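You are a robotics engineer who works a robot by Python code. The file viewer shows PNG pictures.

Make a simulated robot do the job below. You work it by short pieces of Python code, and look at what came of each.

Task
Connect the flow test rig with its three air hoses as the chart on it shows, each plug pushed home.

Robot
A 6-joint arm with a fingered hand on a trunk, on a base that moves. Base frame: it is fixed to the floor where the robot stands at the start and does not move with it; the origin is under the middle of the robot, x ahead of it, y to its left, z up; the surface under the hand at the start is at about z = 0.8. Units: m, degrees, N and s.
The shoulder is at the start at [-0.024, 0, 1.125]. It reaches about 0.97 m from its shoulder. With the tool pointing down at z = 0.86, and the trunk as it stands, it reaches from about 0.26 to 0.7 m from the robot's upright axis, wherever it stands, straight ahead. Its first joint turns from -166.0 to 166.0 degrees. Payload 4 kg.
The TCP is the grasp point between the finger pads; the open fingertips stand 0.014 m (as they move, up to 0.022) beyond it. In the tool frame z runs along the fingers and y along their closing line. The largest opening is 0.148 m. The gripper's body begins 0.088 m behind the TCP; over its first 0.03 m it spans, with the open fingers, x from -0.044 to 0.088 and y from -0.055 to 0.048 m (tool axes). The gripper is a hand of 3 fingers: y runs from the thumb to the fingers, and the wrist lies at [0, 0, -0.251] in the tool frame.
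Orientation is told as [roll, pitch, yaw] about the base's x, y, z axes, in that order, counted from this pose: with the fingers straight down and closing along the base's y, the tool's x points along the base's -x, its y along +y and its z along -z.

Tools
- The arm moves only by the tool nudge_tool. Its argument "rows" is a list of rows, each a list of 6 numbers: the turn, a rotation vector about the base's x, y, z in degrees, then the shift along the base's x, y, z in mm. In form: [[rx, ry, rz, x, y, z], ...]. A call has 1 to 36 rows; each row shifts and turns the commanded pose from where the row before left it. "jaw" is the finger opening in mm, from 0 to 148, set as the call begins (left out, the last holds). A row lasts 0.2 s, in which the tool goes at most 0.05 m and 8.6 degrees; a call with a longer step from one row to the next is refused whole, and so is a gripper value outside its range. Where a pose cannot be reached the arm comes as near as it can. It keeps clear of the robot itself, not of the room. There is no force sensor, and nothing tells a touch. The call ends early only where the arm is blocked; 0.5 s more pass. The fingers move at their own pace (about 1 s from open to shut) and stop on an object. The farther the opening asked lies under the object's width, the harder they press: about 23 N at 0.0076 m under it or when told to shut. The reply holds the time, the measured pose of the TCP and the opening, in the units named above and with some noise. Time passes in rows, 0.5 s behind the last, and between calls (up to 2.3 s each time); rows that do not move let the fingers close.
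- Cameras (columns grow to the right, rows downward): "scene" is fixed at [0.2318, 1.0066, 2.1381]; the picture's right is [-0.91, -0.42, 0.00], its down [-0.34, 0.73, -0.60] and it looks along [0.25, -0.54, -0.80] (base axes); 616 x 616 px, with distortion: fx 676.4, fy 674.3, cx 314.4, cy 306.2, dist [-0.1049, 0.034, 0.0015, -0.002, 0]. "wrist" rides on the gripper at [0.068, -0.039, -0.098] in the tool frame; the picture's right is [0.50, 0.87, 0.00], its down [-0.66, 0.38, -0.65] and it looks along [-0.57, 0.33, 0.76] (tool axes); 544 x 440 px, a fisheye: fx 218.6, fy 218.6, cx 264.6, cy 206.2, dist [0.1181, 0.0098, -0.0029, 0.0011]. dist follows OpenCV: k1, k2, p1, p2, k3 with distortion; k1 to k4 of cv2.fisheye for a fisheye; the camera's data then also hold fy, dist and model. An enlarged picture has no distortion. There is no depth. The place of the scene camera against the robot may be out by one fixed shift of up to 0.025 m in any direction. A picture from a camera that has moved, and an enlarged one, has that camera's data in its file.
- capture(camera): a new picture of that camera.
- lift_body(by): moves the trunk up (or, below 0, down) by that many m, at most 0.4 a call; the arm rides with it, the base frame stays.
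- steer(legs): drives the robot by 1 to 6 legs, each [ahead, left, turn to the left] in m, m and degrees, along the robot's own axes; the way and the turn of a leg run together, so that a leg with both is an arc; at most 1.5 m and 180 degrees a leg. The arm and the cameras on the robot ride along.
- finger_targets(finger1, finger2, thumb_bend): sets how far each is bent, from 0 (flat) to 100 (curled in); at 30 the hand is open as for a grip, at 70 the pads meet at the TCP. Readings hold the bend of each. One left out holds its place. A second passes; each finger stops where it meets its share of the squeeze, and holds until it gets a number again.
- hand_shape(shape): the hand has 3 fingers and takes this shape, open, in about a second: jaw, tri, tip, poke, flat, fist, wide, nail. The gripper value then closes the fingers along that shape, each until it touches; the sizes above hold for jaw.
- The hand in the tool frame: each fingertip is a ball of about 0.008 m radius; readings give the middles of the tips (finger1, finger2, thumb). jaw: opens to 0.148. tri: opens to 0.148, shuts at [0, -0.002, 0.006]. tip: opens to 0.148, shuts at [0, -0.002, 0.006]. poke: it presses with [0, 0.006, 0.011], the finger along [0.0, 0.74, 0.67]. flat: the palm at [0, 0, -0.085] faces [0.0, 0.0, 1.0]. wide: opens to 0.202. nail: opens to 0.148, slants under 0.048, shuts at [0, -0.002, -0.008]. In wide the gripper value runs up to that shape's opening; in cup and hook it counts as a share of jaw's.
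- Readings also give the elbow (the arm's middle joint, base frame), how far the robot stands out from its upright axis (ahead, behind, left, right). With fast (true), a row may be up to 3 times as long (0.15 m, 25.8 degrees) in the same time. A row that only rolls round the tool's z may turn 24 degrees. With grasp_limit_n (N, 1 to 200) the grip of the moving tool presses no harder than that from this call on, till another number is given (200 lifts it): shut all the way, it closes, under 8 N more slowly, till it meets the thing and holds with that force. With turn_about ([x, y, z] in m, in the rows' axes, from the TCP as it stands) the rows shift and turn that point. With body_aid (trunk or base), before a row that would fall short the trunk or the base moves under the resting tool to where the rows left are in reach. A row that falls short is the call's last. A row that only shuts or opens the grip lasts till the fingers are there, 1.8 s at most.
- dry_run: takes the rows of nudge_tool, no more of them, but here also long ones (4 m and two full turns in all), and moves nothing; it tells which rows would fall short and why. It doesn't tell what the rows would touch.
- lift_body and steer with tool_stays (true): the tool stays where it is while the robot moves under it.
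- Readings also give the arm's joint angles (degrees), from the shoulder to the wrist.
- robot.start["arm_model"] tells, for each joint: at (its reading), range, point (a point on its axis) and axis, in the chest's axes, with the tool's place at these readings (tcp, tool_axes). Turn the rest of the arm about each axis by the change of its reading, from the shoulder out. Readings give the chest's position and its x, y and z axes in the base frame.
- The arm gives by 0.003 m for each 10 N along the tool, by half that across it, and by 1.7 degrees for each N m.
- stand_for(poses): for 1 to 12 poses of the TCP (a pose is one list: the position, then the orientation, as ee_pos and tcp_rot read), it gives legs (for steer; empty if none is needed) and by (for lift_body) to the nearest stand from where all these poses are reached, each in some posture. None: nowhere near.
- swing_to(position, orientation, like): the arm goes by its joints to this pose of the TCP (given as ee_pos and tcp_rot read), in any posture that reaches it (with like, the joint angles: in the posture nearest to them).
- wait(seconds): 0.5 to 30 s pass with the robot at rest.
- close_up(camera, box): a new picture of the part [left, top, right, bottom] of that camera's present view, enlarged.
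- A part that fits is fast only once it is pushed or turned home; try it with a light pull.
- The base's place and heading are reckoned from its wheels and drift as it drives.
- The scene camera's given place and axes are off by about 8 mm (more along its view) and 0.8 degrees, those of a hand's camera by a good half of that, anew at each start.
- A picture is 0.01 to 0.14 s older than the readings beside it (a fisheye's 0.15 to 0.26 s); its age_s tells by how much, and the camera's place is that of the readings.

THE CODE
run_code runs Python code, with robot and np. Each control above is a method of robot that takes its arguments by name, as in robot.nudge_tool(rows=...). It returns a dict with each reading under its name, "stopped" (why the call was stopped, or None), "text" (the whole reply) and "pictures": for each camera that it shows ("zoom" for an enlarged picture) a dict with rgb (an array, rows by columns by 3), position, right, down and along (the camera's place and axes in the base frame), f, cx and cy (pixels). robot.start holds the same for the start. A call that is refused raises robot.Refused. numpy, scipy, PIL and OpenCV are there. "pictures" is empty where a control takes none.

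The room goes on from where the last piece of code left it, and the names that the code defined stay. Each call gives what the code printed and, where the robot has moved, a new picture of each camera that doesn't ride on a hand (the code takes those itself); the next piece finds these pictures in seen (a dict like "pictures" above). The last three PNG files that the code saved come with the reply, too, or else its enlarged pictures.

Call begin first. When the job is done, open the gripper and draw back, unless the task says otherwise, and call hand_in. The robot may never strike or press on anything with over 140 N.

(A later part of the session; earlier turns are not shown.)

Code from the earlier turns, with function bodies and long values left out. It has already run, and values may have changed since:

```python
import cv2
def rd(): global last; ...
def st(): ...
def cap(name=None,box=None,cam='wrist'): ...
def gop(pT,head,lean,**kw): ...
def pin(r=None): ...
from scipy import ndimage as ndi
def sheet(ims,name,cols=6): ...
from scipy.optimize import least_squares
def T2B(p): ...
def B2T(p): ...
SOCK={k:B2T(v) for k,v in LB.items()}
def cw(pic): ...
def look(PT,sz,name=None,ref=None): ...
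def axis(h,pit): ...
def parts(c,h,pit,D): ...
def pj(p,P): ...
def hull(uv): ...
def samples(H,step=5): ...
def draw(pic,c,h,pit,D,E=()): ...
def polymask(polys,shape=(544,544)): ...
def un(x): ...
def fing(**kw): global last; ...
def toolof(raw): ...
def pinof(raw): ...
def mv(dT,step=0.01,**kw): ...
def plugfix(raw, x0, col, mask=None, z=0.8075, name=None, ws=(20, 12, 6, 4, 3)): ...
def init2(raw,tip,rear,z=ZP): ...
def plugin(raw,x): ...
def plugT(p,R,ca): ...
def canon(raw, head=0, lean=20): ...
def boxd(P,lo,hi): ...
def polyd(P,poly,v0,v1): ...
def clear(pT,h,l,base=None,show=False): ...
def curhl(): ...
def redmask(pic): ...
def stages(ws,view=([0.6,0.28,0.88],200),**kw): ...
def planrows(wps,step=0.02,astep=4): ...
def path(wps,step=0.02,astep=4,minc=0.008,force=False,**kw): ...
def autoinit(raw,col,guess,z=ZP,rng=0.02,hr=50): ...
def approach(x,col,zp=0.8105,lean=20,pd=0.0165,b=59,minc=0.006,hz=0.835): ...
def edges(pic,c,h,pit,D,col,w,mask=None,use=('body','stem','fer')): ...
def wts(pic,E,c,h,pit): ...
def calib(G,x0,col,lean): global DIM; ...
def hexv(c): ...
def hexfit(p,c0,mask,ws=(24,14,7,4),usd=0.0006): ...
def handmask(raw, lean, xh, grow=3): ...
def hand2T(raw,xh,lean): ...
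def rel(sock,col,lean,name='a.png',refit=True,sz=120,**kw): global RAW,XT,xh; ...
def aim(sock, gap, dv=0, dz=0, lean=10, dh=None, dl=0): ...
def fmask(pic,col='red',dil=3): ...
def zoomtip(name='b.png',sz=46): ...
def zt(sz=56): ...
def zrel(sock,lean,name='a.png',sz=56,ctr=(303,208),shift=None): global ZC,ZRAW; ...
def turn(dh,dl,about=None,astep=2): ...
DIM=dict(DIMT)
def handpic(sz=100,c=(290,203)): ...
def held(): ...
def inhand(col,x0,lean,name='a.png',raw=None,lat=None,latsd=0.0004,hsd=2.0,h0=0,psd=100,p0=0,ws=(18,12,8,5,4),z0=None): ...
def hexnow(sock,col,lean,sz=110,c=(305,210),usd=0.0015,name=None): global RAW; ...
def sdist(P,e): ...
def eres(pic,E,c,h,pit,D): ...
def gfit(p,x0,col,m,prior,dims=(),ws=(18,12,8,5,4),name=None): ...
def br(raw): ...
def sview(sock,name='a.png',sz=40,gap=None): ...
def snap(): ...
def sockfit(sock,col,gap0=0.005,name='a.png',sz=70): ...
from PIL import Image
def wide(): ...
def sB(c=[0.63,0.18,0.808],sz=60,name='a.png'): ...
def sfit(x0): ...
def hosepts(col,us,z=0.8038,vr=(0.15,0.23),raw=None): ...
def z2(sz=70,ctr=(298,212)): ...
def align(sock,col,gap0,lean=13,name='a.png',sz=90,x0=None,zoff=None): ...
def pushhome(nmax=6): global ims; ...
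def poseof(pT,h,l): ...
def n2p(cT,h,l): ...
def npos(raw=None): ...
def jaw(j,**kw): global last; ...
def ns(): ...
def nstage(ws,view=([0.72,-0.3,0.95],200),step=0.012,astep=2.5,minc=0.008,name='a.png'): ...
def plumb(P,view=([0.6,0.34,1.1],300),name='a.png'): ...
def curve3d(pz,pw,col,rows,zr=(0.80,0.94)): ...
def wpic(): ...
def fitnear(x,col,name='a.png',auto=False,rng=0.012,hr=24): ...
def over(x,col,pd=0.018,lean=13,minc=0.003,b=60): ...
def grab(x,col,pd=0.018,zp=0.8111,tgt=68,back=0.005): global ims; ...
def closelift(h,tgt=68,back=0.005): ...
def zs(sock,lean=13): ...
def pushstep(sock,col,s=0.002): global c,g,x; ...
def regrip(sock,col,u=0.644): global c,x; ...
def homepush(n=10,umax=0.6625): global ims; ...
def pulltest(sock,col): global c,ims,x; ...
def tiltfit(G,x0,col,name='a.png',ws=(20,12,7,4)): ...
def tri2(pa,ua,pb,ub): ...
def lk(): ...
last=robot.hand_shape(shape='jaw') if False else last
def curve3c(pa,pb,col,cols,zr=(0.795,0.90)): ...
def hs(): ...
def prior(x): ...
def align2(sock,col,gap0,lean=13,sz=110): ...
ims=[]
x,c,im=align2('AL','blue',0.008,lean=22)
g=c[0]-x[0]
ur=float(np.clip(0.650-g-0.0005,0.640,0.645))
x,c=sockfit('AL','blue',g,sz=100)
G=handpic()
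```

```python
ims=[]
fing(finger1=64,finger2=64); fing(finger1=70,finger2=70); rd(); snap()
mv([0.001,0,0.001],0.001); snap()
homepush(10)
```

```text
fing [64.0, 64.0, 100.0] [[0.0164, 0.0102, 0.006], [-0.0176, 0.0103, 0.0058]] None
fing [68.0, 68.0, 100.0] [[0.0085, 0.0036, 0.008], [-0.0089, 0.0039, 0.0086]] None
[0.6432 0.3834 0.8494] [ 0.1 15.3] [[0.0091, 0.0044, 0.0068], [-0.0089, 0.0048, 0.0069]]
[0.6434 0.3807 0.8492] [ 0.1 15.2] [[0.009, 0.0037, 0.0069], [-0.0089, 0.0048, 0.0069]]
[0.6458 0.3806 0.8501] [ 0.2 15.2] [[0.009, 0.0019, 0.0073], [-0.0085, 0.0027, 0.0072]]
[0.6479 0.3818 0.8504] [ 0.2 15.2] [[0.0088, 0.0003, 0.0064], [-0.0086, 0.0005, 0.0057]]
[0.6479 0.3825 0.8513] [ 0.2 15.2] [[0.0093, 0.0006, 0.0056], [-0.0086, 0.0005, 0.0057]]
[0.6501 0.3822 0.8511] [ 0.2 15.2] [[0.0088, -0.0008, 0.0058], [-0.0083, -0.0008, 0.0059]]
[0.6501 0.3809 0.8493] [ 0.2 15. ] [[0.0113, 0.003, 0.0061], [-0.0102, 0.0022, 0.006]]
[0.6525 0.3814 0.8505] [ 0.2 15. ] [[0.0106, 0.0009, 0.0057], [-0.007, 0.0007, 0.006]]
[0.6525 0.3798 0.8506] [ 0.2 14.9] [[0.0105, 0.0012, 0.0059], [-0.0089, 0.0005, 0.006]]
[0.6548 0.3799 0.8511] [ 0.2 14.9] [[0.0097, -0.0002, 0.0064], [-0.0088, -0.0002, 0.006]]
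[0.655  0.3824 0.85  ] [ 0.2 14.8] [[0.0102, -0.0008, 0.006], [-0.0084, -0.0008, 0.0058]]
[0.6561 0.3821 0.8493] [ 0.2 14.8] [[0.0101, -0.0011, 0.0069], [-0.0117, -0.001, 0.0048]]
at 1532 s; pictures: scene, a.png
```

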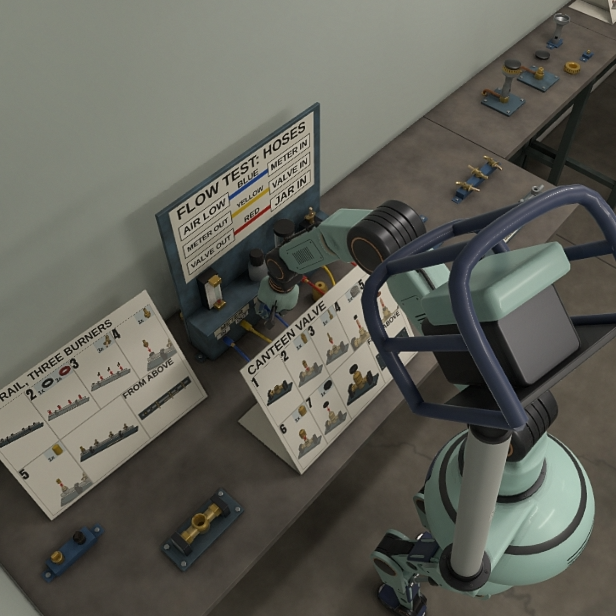

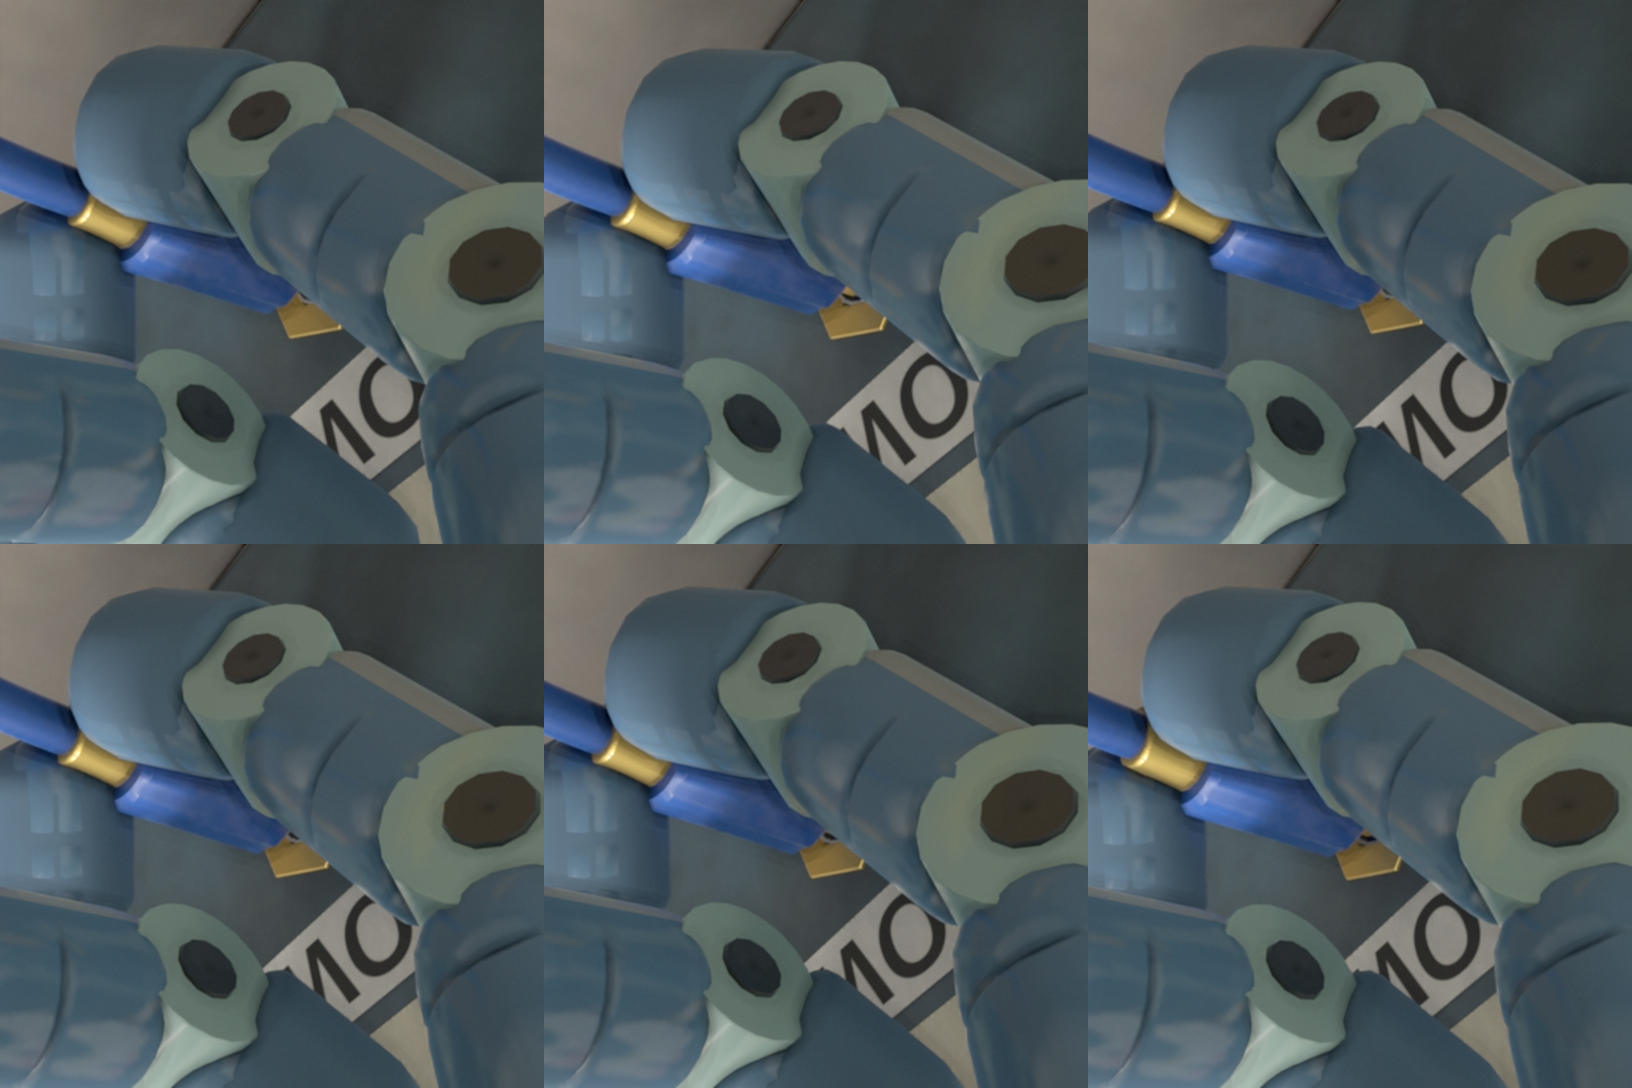

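```python
ims=[]
mv([-0.013,0,0],0.003); snap()
fing(finger1=64,finger2=64); fing(finger1=61,finger2=61)
gop([0.6455,SOCK['AL'][1],0.850],0,15,step=0.002); rd()
x,c=sockfit('AL','blue',0.005,sz=100); G=handpic(); print(pin(),pinof(G))
x2,c2,im=align2('AL','blue',0.005,lean=15); Image.fromarray(im).save('b.png')
```

```text
[0.6515 0.3821 0.8497] [ 0.3 15.3] [[0.0103, 0.004, 0.007], [-0.0091, 0.0032, 0.0073]]
fing [64.0, 64.0, 100.0] [[0.0173, 0.0091, 0.0058], [-0.0169, 0.0102, 0.0067]] None
fing [61.0, 61.0, 100.0] [[0.0208, 0.0123, 0.0063], [-0.0209, 0.0122, 0.0055]] None
AL gap mm 4.6 h,p [-0.8  1.1] {'body': 57, 'stem': 3, 'fer': 43} [ 0.4 -1.4 -0.3  0.4] hex [-0.1  0.1  0.5] 34
[0.6455 0.3832 0.8506] [0.6454 0.3824 0.8501]
AL gap 3.4 h,p [-0.3  1.3] 52 [-1.8 -4.5 -0.   0.1] hex [0.  0.1 0.5] mid-hole [-27.9   0.8   0.9]
at 1539 s; pictures: scene, a.png, b.png
```

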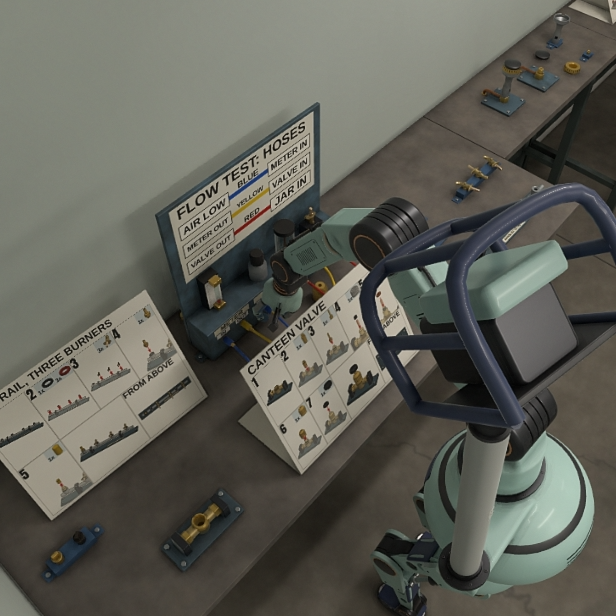

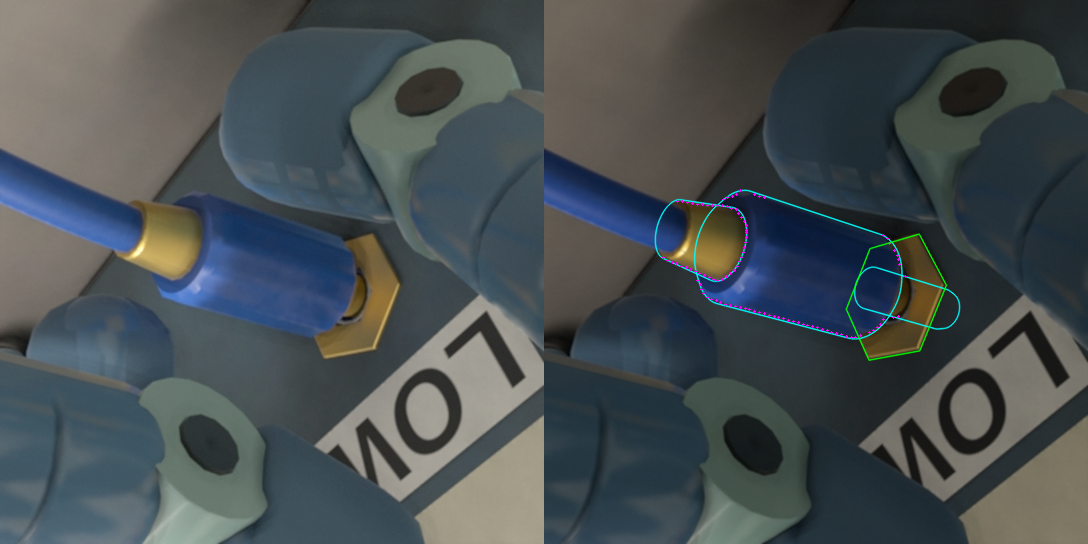

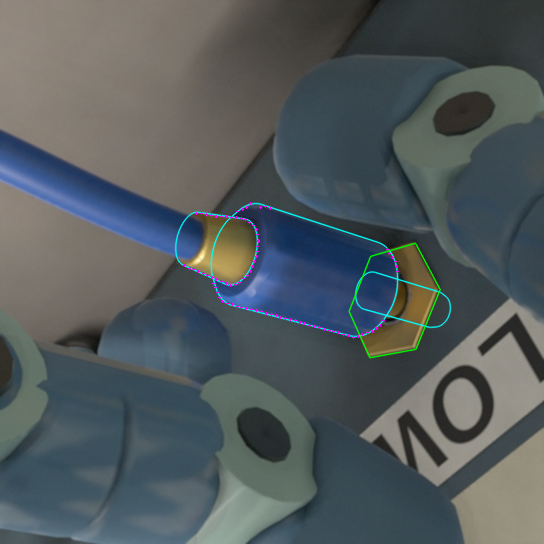

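```python
ims=[]
mv([0,-0.001,0.0003],0.001)
fing(finger1=64,finger2=64); fing(finger1=71,finger2=71); rd(); snap()
homepush(11)
```

```text
fing [64.0, 64.0, 100.0] [[0.0166, 0.0095, 0.0056], [-0.0168, 0.01, 0.0059]] None
fing [68.0, 69.0, 100.0] [[0.009, 0.004, 0.0067], [-0.0089, 0.0038, 0.007]] None
[0.6464 0.3811 0.8516] [-0.3 15.3] [[0.009, 0.004, 0.0067], [-0.0089, 0.0038, 0.007]]
[0.6486 0.3816 0.8523] [-0.3 15.2] [[0.009, 0.004, 0.0067], [-0.0091, 0.0031, 0.0065]]
[0.6486 0.3809 0.8508] [-0.3 15.2] [[0.0094, 0.0036, 0.0064], [-0.0092, 0.0034, 0.0059]]
[0.6505 0.3821 0.8519] [-0.1 15. ] [[0.0084, 0.0015, 0.0064], [-0.0086, 0.0007, 0.0061]]
[0.651  0.382  0.8516] [-0.1 15. ] [[0.0084, 0.0015, 0.0064], [-0.0086, 0.0007, 0.0061]]
[0.6524 0.3811 0.8515] [-0.1 14.9] [[0.0092, 0.0002, 0.006], [-0.0089, 0.0001, 0.0052]]
[0.6546 0.3814 0.8512] [-0.1 14.9] [[0.0094, -0.0018, 0.0058], [-0.0105, -0.0017, 0.0044]]
[0.6564 0.3816 0.8517] [-0.1 14.9] [[0.0094, -0.0018, 0.0058], [-0.0105, -0.0017, 0.0044]]
[0.6571 0.3813 0.8504] [-0.2 14.8] [[0.0091, -0.0033, 0.0037], [-0.0095, -0.0029, 0.0056]]
[0.6568 0.3813 0.85  ] [-0.2 14.7] [[0.0098, -0.0023, 0.0054], [-0.0104, -0.0023, 0.0056]]
[0.6576 0.3808 0.8526] [-0.2 14.6] [[0.0102, -0.0027, 0.0054], [-0.0087, -0.0029, 0.0046]]
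[0.6596 0.3807 0.8516] [-0.3 14.6] [[0.0102, -0.0027, 0.0054], [-0.0087, -0.0029, 0.0046]]
at 1553 s; pictures: scene, a.png
```

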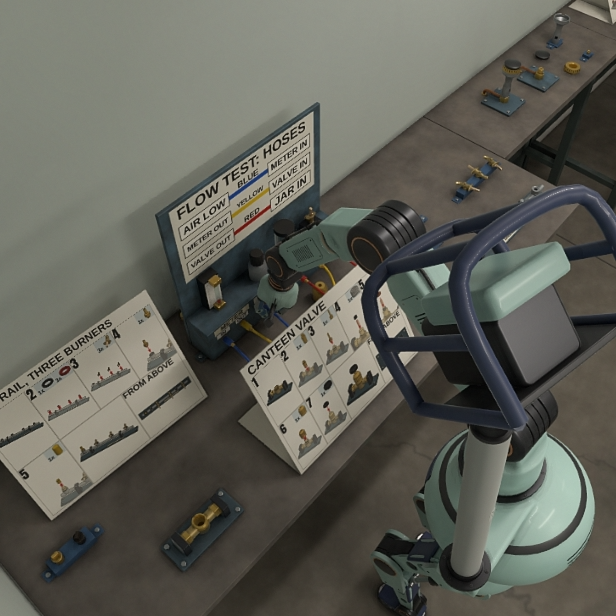

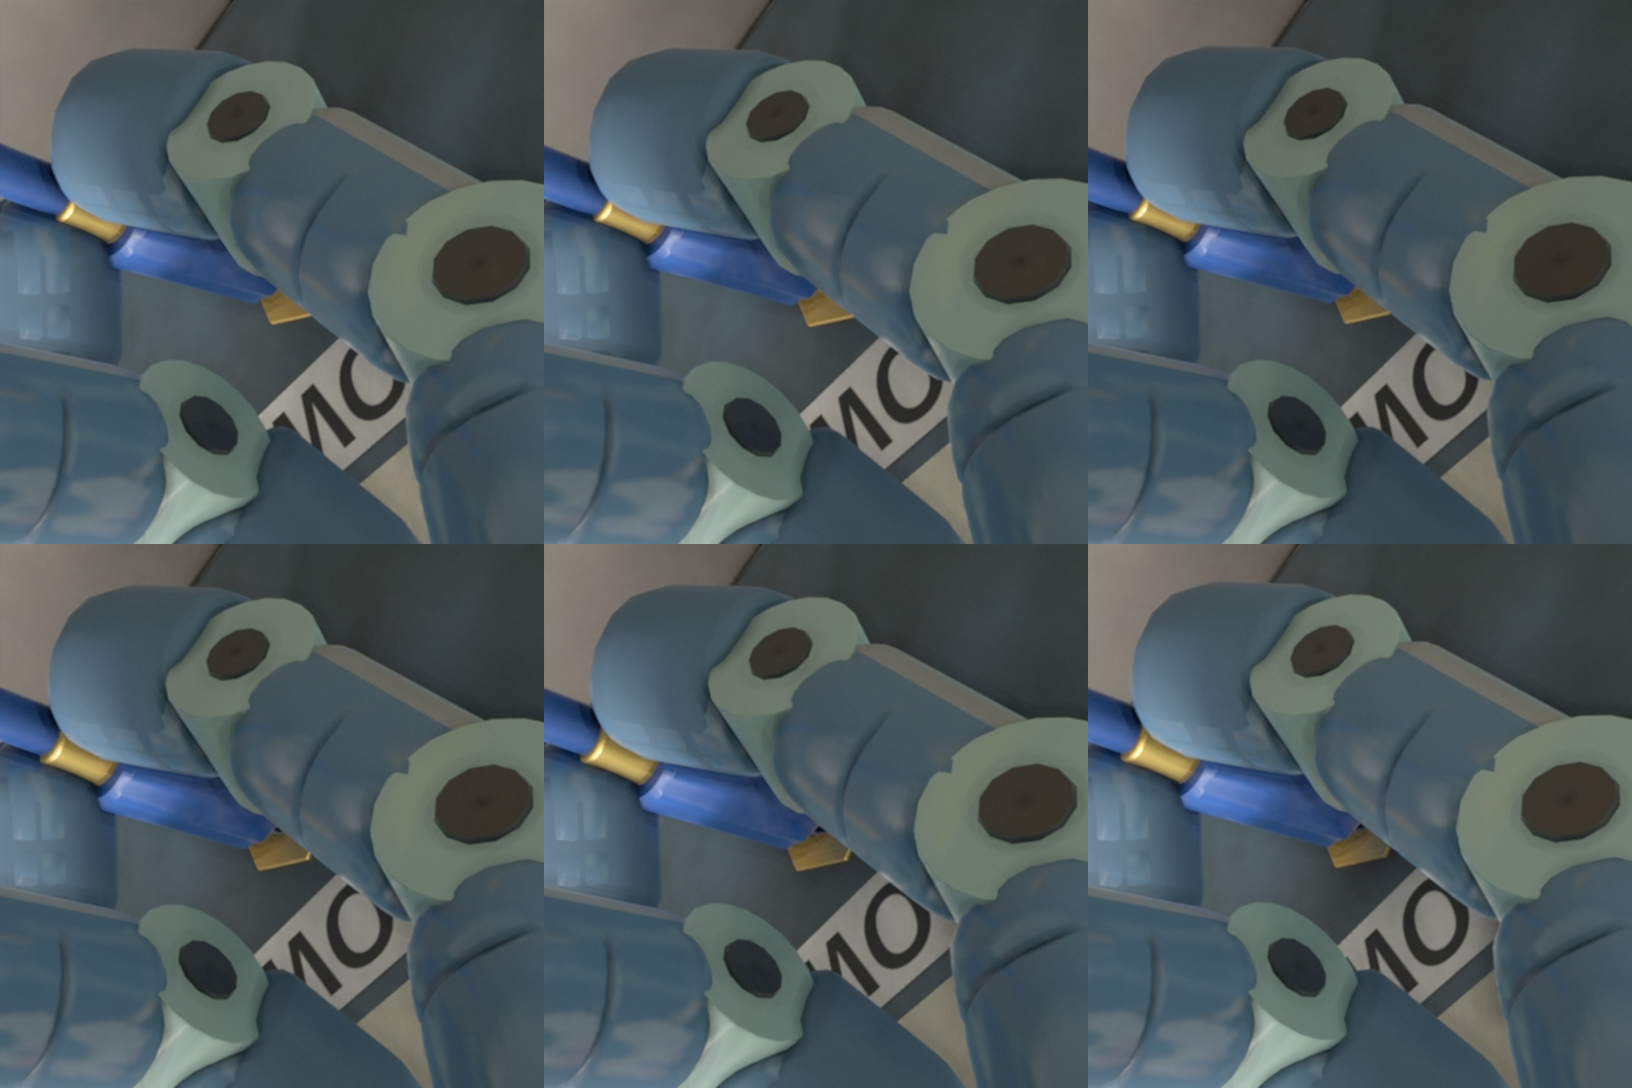

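```python
ims=ims[-1:]
turn(0,3,about=[0,0.0,0.006],astep=1); snap()
for i in range(2):
    mv([0.0017,0,0],0.002); snap(); f=np.array(last['fingertips']); cl=clear(pin(),*curhl()); print(cl)
    if f[0,0]-f[1,0]>0.0235 or last['stopped'] or cl[0]<0.0015: break
sheet(ims,'a.png',2)
```

```text
[0.6618 0.3813 0.8511] [ 0.1 17.5] [[0.0101, -0.0026, 0.0057], [-0.0092, -0.0019, 0.004]]
[0.6618 0.3813 0.8512] [ 0.1 17.5] [[0.0101, -0.0026, 0.0057], [-0.0092, -0.0019, 0.004]]
(np.float64(0.003), np.float64(0.5423419325577448), (np.float64(0.003), 'tt', 'block'))
[0.6632 0.3803 0.852 ] [-0.  17.4] [[0.0098, -0.0029, 0.0045], [-0.0083, -0.0035, 0.0038]]
(np.float64(0.001), np.float64(0.544587653416819), (np.float64(0.001), 'tt', 'block'))
at 1557 s; pictures: scene, a.png
```

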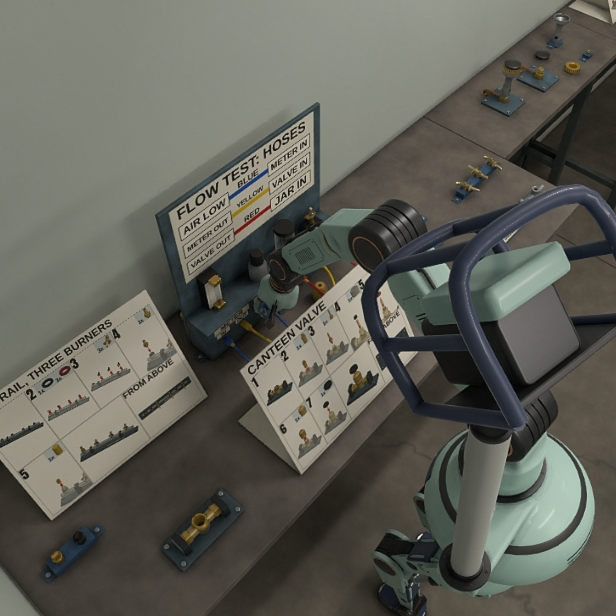

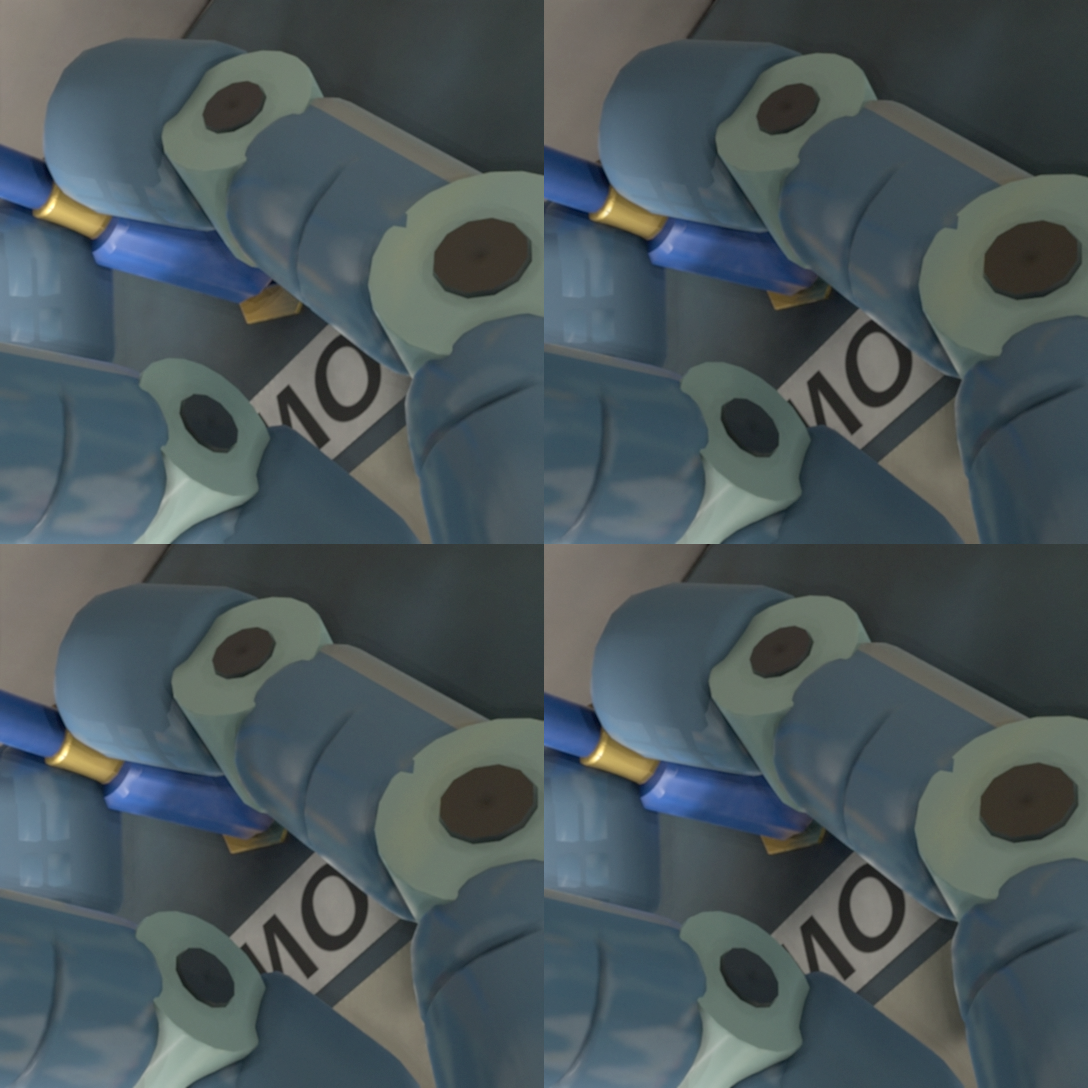

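```python
mv([-0.006,0,0],0.003); snap()
pulltest('AL','blue')
```

```text
[0.6606 0.3805 0.851 ] [-0.  17.7] [[0.0092, -0.0001, 0.0057], [-0.0084, -0.0006, 0.005]]
[0.6506 0.382  0.8515] [-0.1 17.9] [[0.0096, 0.009, 0.0078], [-0.009, 0.008, 0.0073]]
[0.647  0.3811 0.8508] [-0.1 18.1] [[0.0099, 0.0079, 0.0081], [-0.0096, 0.0051, 0.0072]]
fing [60.0, 60.0, 100.0] [[0.023, 0.0129, 0.0073], [-0.0227, 0.0127, 0.0063]] None
AL gap mm -0.8 h,p [-0.5  0.8] {'body': 51, 'stem': 0, 'fer': 39} [ 0.3 -1.4 -0.2  0.3] hex [-0.1 -0.6  2.3] 32
at 1564 s; pictures: scene, b.png, a.png
```

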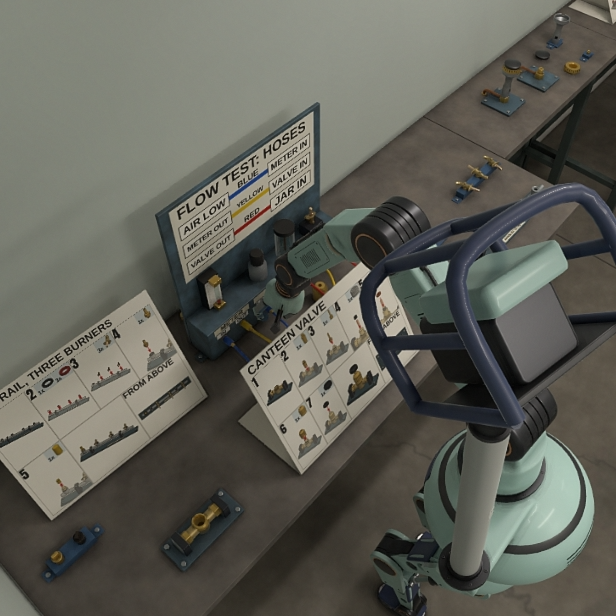

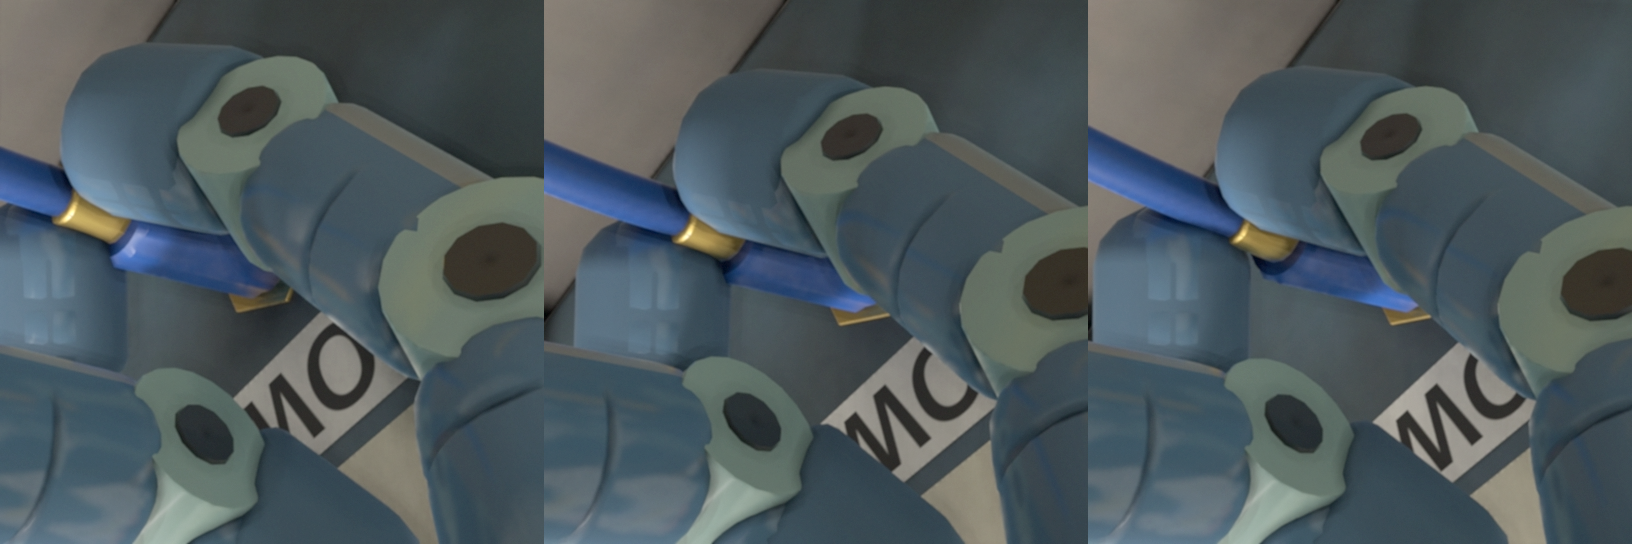

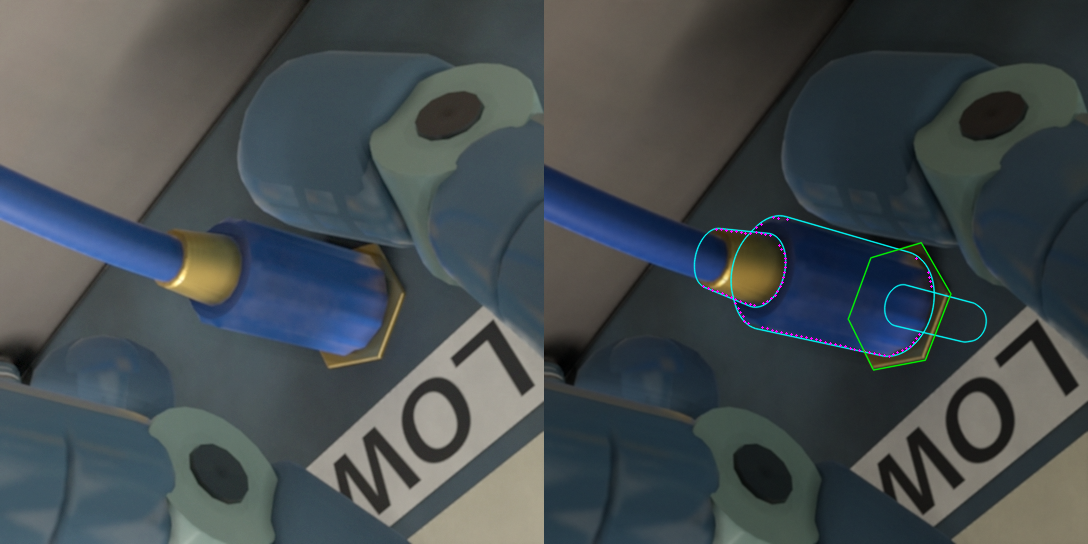

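```python
ok=path([[0.640,0.3815,0.88,0,13],[0.615,0.38,0.92,0,8]],step=0.012)
o=[]
for sock,col in (('MI','blue'),('MO','yellow'),('AL','blue'),('JI','red'),('VI','yellow'),('VO','red')):
    v=SOCK[sock][1]
    ok=path([[0.625,v-0.07,0.915,0,6]],step=0.025)
    if not ok: break
    raw=look(SOCK[sock]-[0.012,0,-0.006],100); im=br(raw); cv2.putText(im,sock,(10,30),0,1,(255,255,255),2); o.append(im)
    try: sockfit(sock,col,0.0,name=None,sz=90)
    except Exception as e: print(e)
sheet(o,'a.png',3); Image.fromarray(wpic()).save('b.png')
```

```text
path rows 7 min clear (np.float64(0.019), 'tt', 'block') [ 0.644   0.3813  0.8615 -0.0886 16.3334] max reach 0.538
at [0.6129 0.3802 0.9191] [-0.   8.1] [4.9, 31.3, 0.0, 97.0, 1.7, 36.0, -3.8] [[0.0229, 0.0124, 0.0063], [-0.0227, 0.0127, 0.0063]]
path rows 3 min clear (np.float64(0.032), 'palm', 'items') [0.625  0.4411 0.915  0.     6.    ] max reach 0.557
at [0.6257 0.439  0.9138] [0.1 6.1] [-1.4, 34.2, 0.0, 91.7, -0.8, 40.5, 4.4] [[0.0229, 0.0124, 0.0063], [-0.0227, 0.0127, 0.0063]]
MI gap mm -0.1 h,p [ 0.1 -1.5] {'body': 71, 'stem': 2, 'fer': 36} [ 0.  -0.3  0.  -0.5] hex [-0.1 -1.1  1. ] 32
path rows 3 min clear (np.float64(0.032), 'palm', 'items') [0.6254 0.4197 0.9142 0.0447 6.0667] max reach 0.556
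at [0.6259 0.3825 0.9165] [-0.  6.] [4.5, 34.0, 0.0, 91.9, 1.3, 40.6, -3.1] [[0.0229, 0.0124, 0.0063], [-0.0227, 0.0127, 0.0063]]
MO gap mm -2.5 h,p [-0.1 -0.3] {'body': 54, 'stem': 0, 'fer': 11} [-0.2 -0.1 -0.  -0.1] hex [ 0.3 -1.7  1.3] 31
path rows 3 min clear (np.float64(0.032), 'palm', 'items') [ 0.6256  0.3588  0.916  -0.0219  6.    ] max reach 0.563
at [0.6277 0.3096 0.9133] [0.1 5.6] [11.9, 35.6, 0.0, 89.5, 3.3, 41.9, -11.7] [[0.0229, 0.0124, 0.0063], [-0.0227, 0.0127, 0.0063]]
AL gap mm -0.1 h,p [ 0.1 -1.3] {'body': 73, 'stem': 0, 'fer': 34} [ 0.3 -0.5  0.  -0.4] hex [ 0.8 -0.9  2.2] 34
path rows 5 min clear (np.float64(0.029), 'palm', 'items') [0.6272 0.285  0.9137 0.0537 5.6801] max reach 0.596
at [0.6256 0.1896 0.9163] [0.1 6. ] [23.9, 39.6, 0.0, 81.7, 7.3, 46.4, -26.0] [[0.0229, 0.0124, 0.0063], [-0.0227, 0.0127, 0.0063]]
JI gap mm -2.2 h,p [0.8 0.4] {'body': 56, 'stem': 0, 'fer': 28} [-0.2 -0.2  0.3  0.1] hex [ 1.1 -0.4  2.6] 34
path rows 3 min clear (np.float64(0.032), 'palm', 'items') [0.6254 0.1668 0.9159 0.0447 6.    ] max reach 0.623
at [0.6236 0.1198 0.9144] [0.1 6. ] [30.0, 44.0, 0.0, 74.0, 8.6, 50.4, -32.4] [[0.0229, 0.0124, 0.0063], [-0.0227, 0.0127, 0.0063]]
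VI gap mm -2.4 h,p [-1.5  0.6] {'body': 49, 'stem': 0, 'fer': 10} [-0.3 -0.1 -0.5  0.2] hex [ 1.1 -0.7  2.6] 34
path rows 3 min clear (np.float64(0.035), 'palm', 'items') [0.624  0.1004 0.9146 0.0447 6.    ] max reach 0.652
at [0.6265 0.0621 0.9153] [0.1 6.3] [34.4, 49.0, 0.0, 64.4, 8.9, 55.1, -36.4] [[0.0229, 0.0124, 0.0063], [-0.0227, 0.0127, 0.0063]]
VO gap mm -1.4 h,p [0.4 1.6] {'body': 50, 'stem': 1, 'fer': 34} [-0.3 -0.2  0.1  0.5] hex [ 0.8 -0.9  1.2] 32
at 1576 s; pictures: scene, a.png, b.png
```

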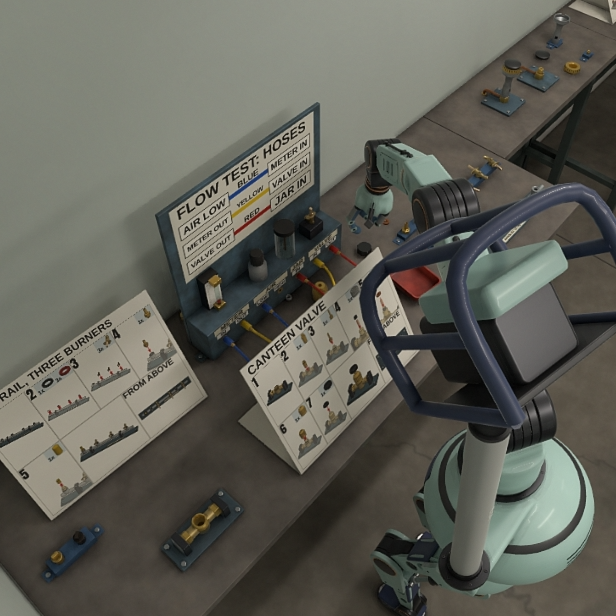

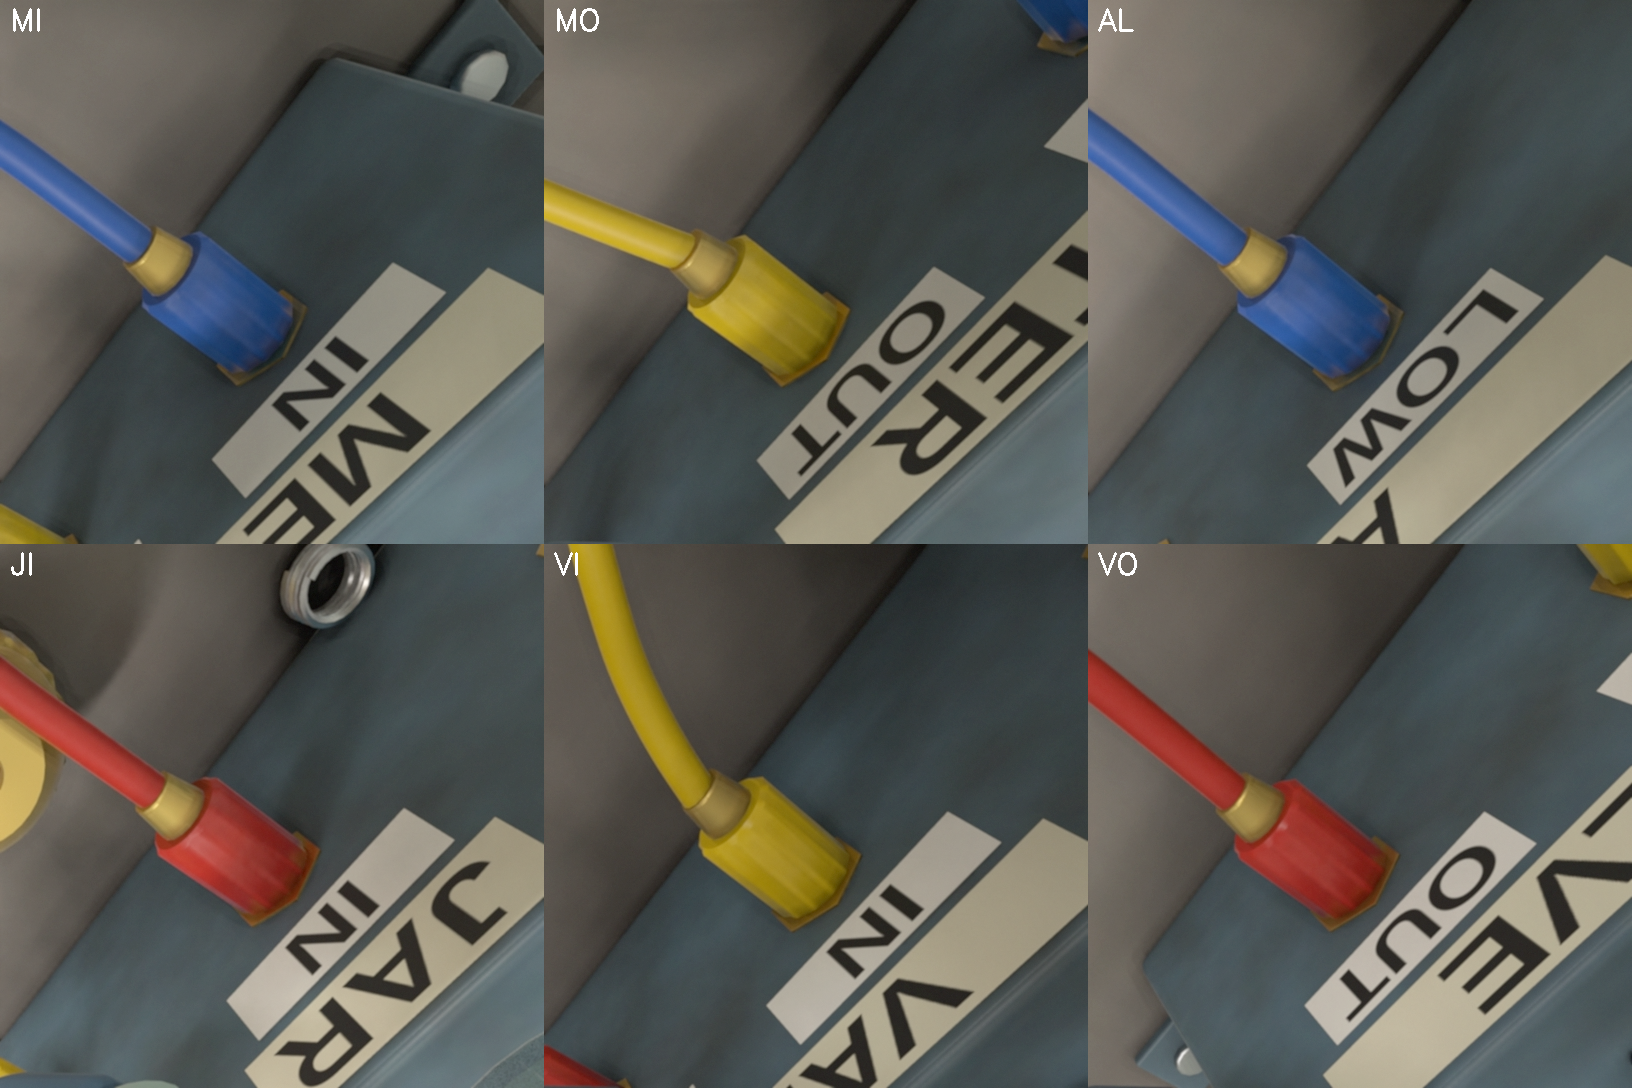

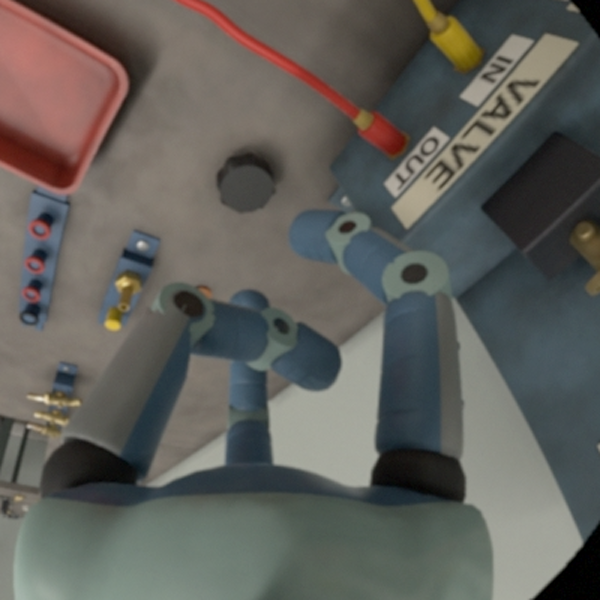

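```python
o={}
ok=path([[0.605,0.12,0.975,-40,0],[0.60,0.13,0.975,-75,0]],step=0.025,astep=6)
for vv,socks in ((0.13,('VO','VI','JI')),(0.30,('AL',)),(0.41,('MO','MI'))):
    ok=ok and path([[0.60,vv,0.975,-75,0]],step=0.025)
    if not ok: break
    for s_ in socks:
        raw=look(SOCK[s_]-[0.010,0,0],60); im=br(raw); cv2.putText(im,s_,(10,30),0,1,(255,255,255),2); o[s_]=im
    print(B2T(raw['position']))
sheet([o[k] for k in ('MI','MO','AL','JI','VI','VO') if k in o],'a.png',3); Image.fromarray(wpic()).save('b.png')
```

```text
path rows 13 min clear (np.float64(0.028), 'k1', 'items') [  0.6033   0.1233   0.975  -51.6667   0.    ] max reach 0.647
at [0.5978 0.1293 0.9745] [-75.2  -0. ] [28.5, 39.0, 0.0, 72.0, 4.1, 62.3, 47.3] [[0.0229, 0.0124, 0.0063], [-0.0227, 0.0127, 0.0063]]
path rows 1 min clear (np.float64(0.03), 'k1', 'items') [  0.6     0.13    0.975 -75.      0.   ] max reach 0.63
at [0.5997 0.1299 0.9765] [-75.1   0. ] [28.4, 39.2, 0.0, 71.6, 4.1, 62.6, 47.5] [[0.0229, 0.0124, 0.0063], [-0.0227, 0.0127, 0.0063]]
[0.6529 0.1925 1.0796]
path rows 7 min clear (np.float64(0.03), 'k1', 'items') [  0.5997   0.1542   0.9763 -75.1139   0.    ] max reach 0.62
at [0.6012 0.2988 0.9746] [-75.1   0. ] [12.4, 31.2, 0.0, 85.6, 2.0, 55.8, 64.1] [[0.0229, 0.0124, 0.0063], [-0.0227, 0.0127, 0.0063]]
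[0.6544 0.3625 1.0782]
path rows 5 min clear (np.float64(0.029), 'k1', 'items') [  0.6009   0.3211   0.9747 -75.1063   0.    ] max reach 0.578
at [0.5994 0.4119 0.9753] [-74.7   0. ] [0.5, 29.7, 0.0, 88.0, 0.1, 54.7, 76.5] [[0.0229, 0.0124, 0.0063], [-0.0227, 0.0127, 0.0063]]
[0.6522 0.4763 1.0783]
at 1585 s; pictures: scene, a.png, b.png
```

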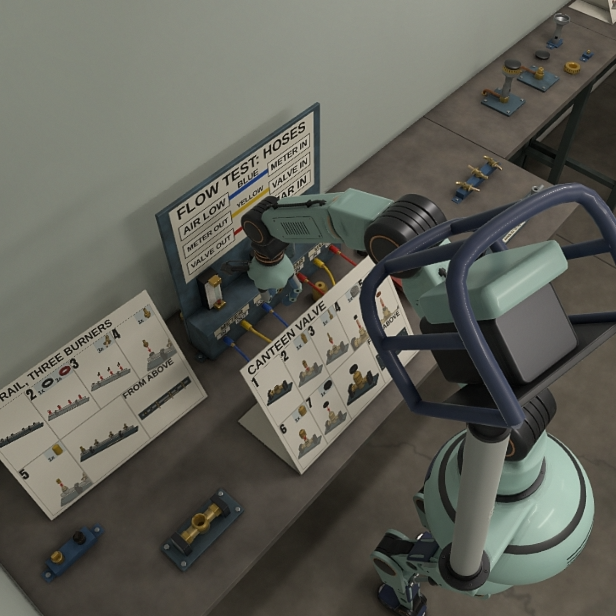

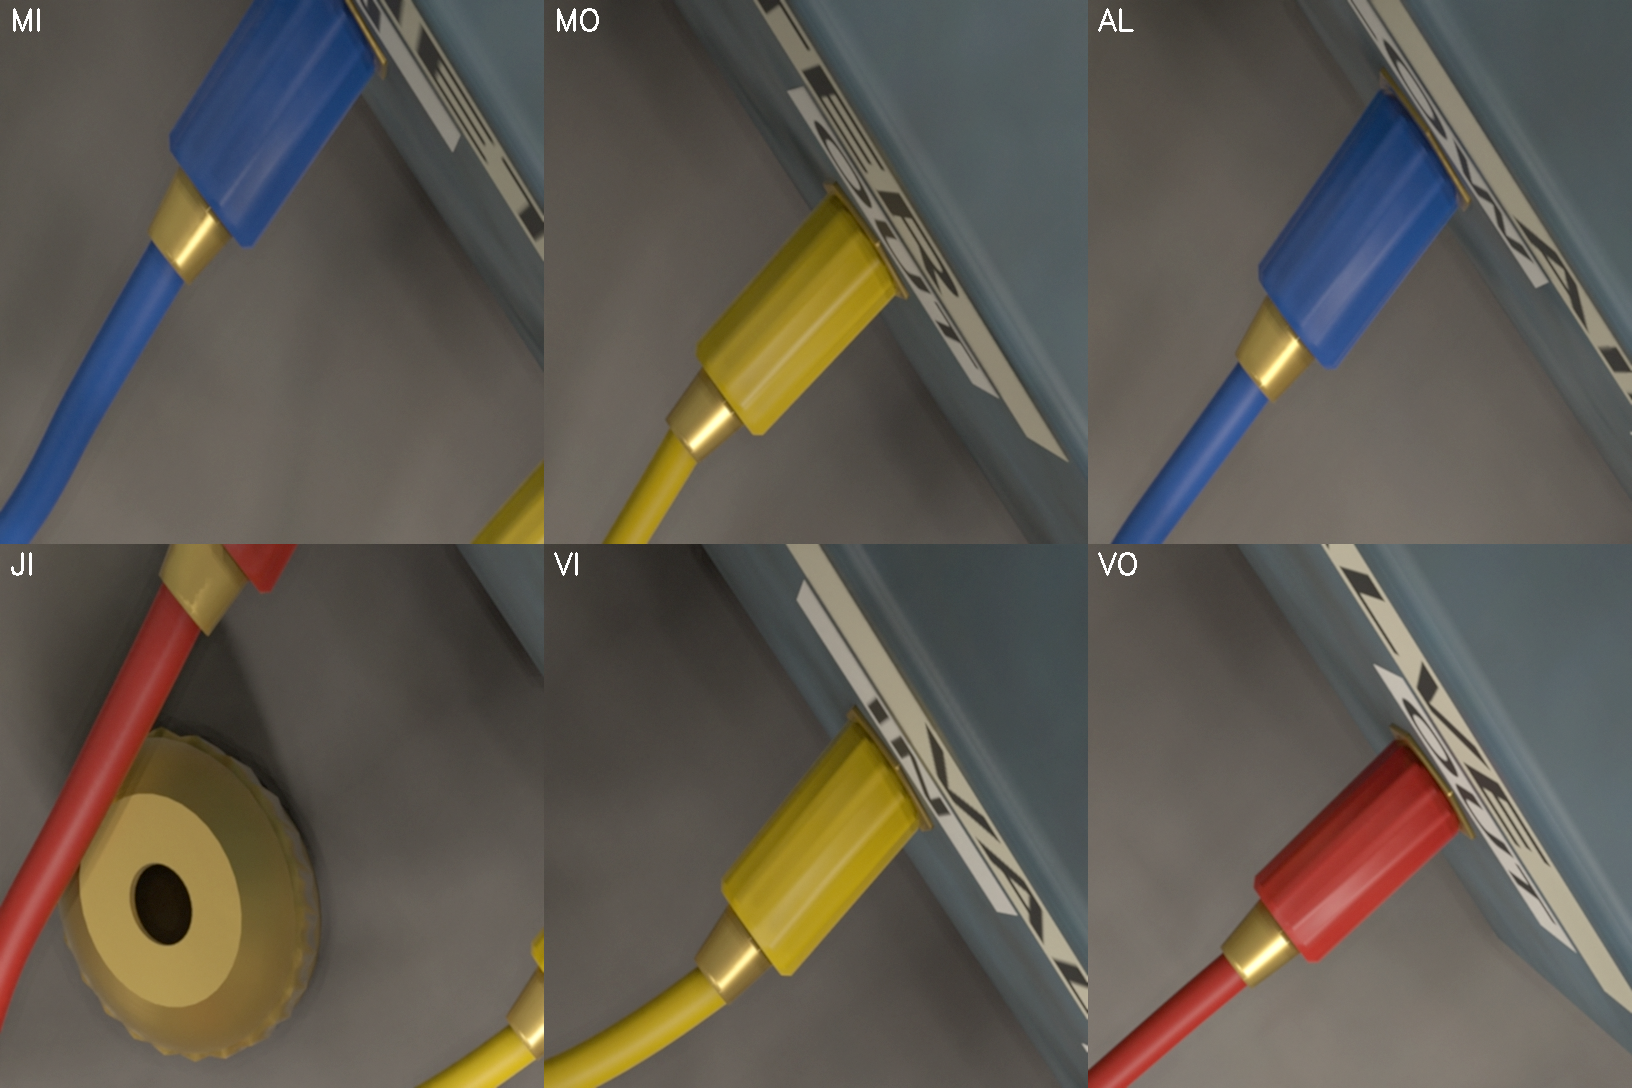

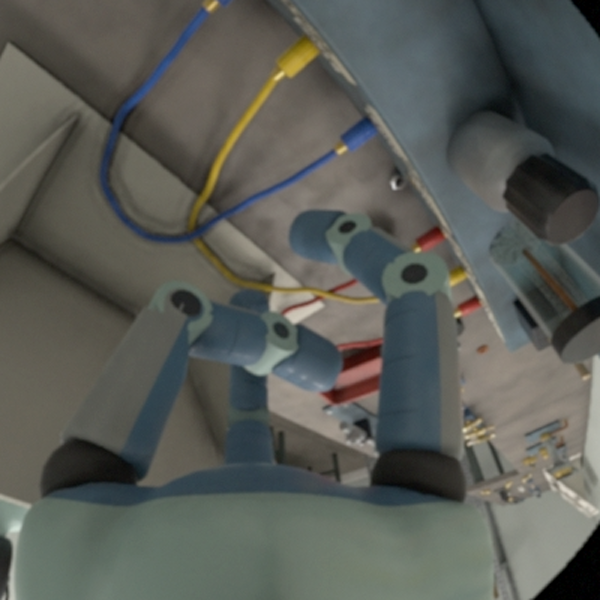

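```python
ok=path([[0.59,0.41,1.05,-40,0],[0.58,0.40,1.15,0,0]],step=0.02,astep=6)
if ok:
    last=robot.hand_shape(shape='jaw'); jaw(148)
    ok=path([[0.40,0.30,1.17,0,0]],step=0.025)
    last=robot.steer(legs=[[-0.15,0,0]]); print(last['stopped'])
rd(); st()
A=cap(cam='scene'); S0=robot.start['pictures']['scene']
def up(im): return cv2.resize(np.clip(255*(im/255.)**0.75*1.1,0,255).astype(np.uint8)[60:600,0:600],None,fx=1.4,fy=1.4,interpolation=cv2.INTER_CUBIC)
Image.fromarray(np.hstack([up(S0['rgb']),up(A['rgb'])])).save('a.png')
Z=cap(None,[150,130,420,400],'scene'); Image.fromarray(cv2.resize(br(Z),None,fx=1.7,fy=1.7,interpolation=cv2.INTER_CUBIC)).save('b.png')
```

```text
path rows 13 min clear (np.float64(0.033), 'k1', 'items') [  0.5978   0.4116   0.9878 -68.9441   0.    ] max reach 0.605
at [0.5823 0.3987 1.1473] [-0.2  0.1] [2.8, 17.1, 0.0, 79.0, 0.4, 76.2, -0.3] [[0.0229, 0.0124, 0.0063], [-0.0227, 0.0127, 0.0063]]
jaw 148 0.1476 [30.0, 30.0, 30.0] [[0.0709, 0.0407, 0.006], [-0.0709, 0.0397, 0.0054], [0.0007, -0.082, 0.006]] None
path rows 9 min clear (np.float64(0.122), 'kt', 'easel') [ 0.5418  0.3768  1.1524 -0.1811  0.1556] max reach 0.589
at [0.3989 0.3017 1.1696] [ 0.2 -0.3] [20.8, -8.3, 0.0, 109.6, 2.9, 71.9, -19.5] [[0.0709, 0.0407, 0.006], [-0.0709, 0.0397, 0.0054]]
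None
T [0.2438 0.2955 1.1764] rpy [-0.2, 0.1, -107.6] w 0.1476 bend [30.0, 30.0, 30.0] q [20.8, -8.3, 0.0, 109.6, 2.9, 71.9, -19.5] base [0.0396, 0.4106, -15.5] t 1594.9
at 1595 s; pictures: scene, a.png, b.png
```

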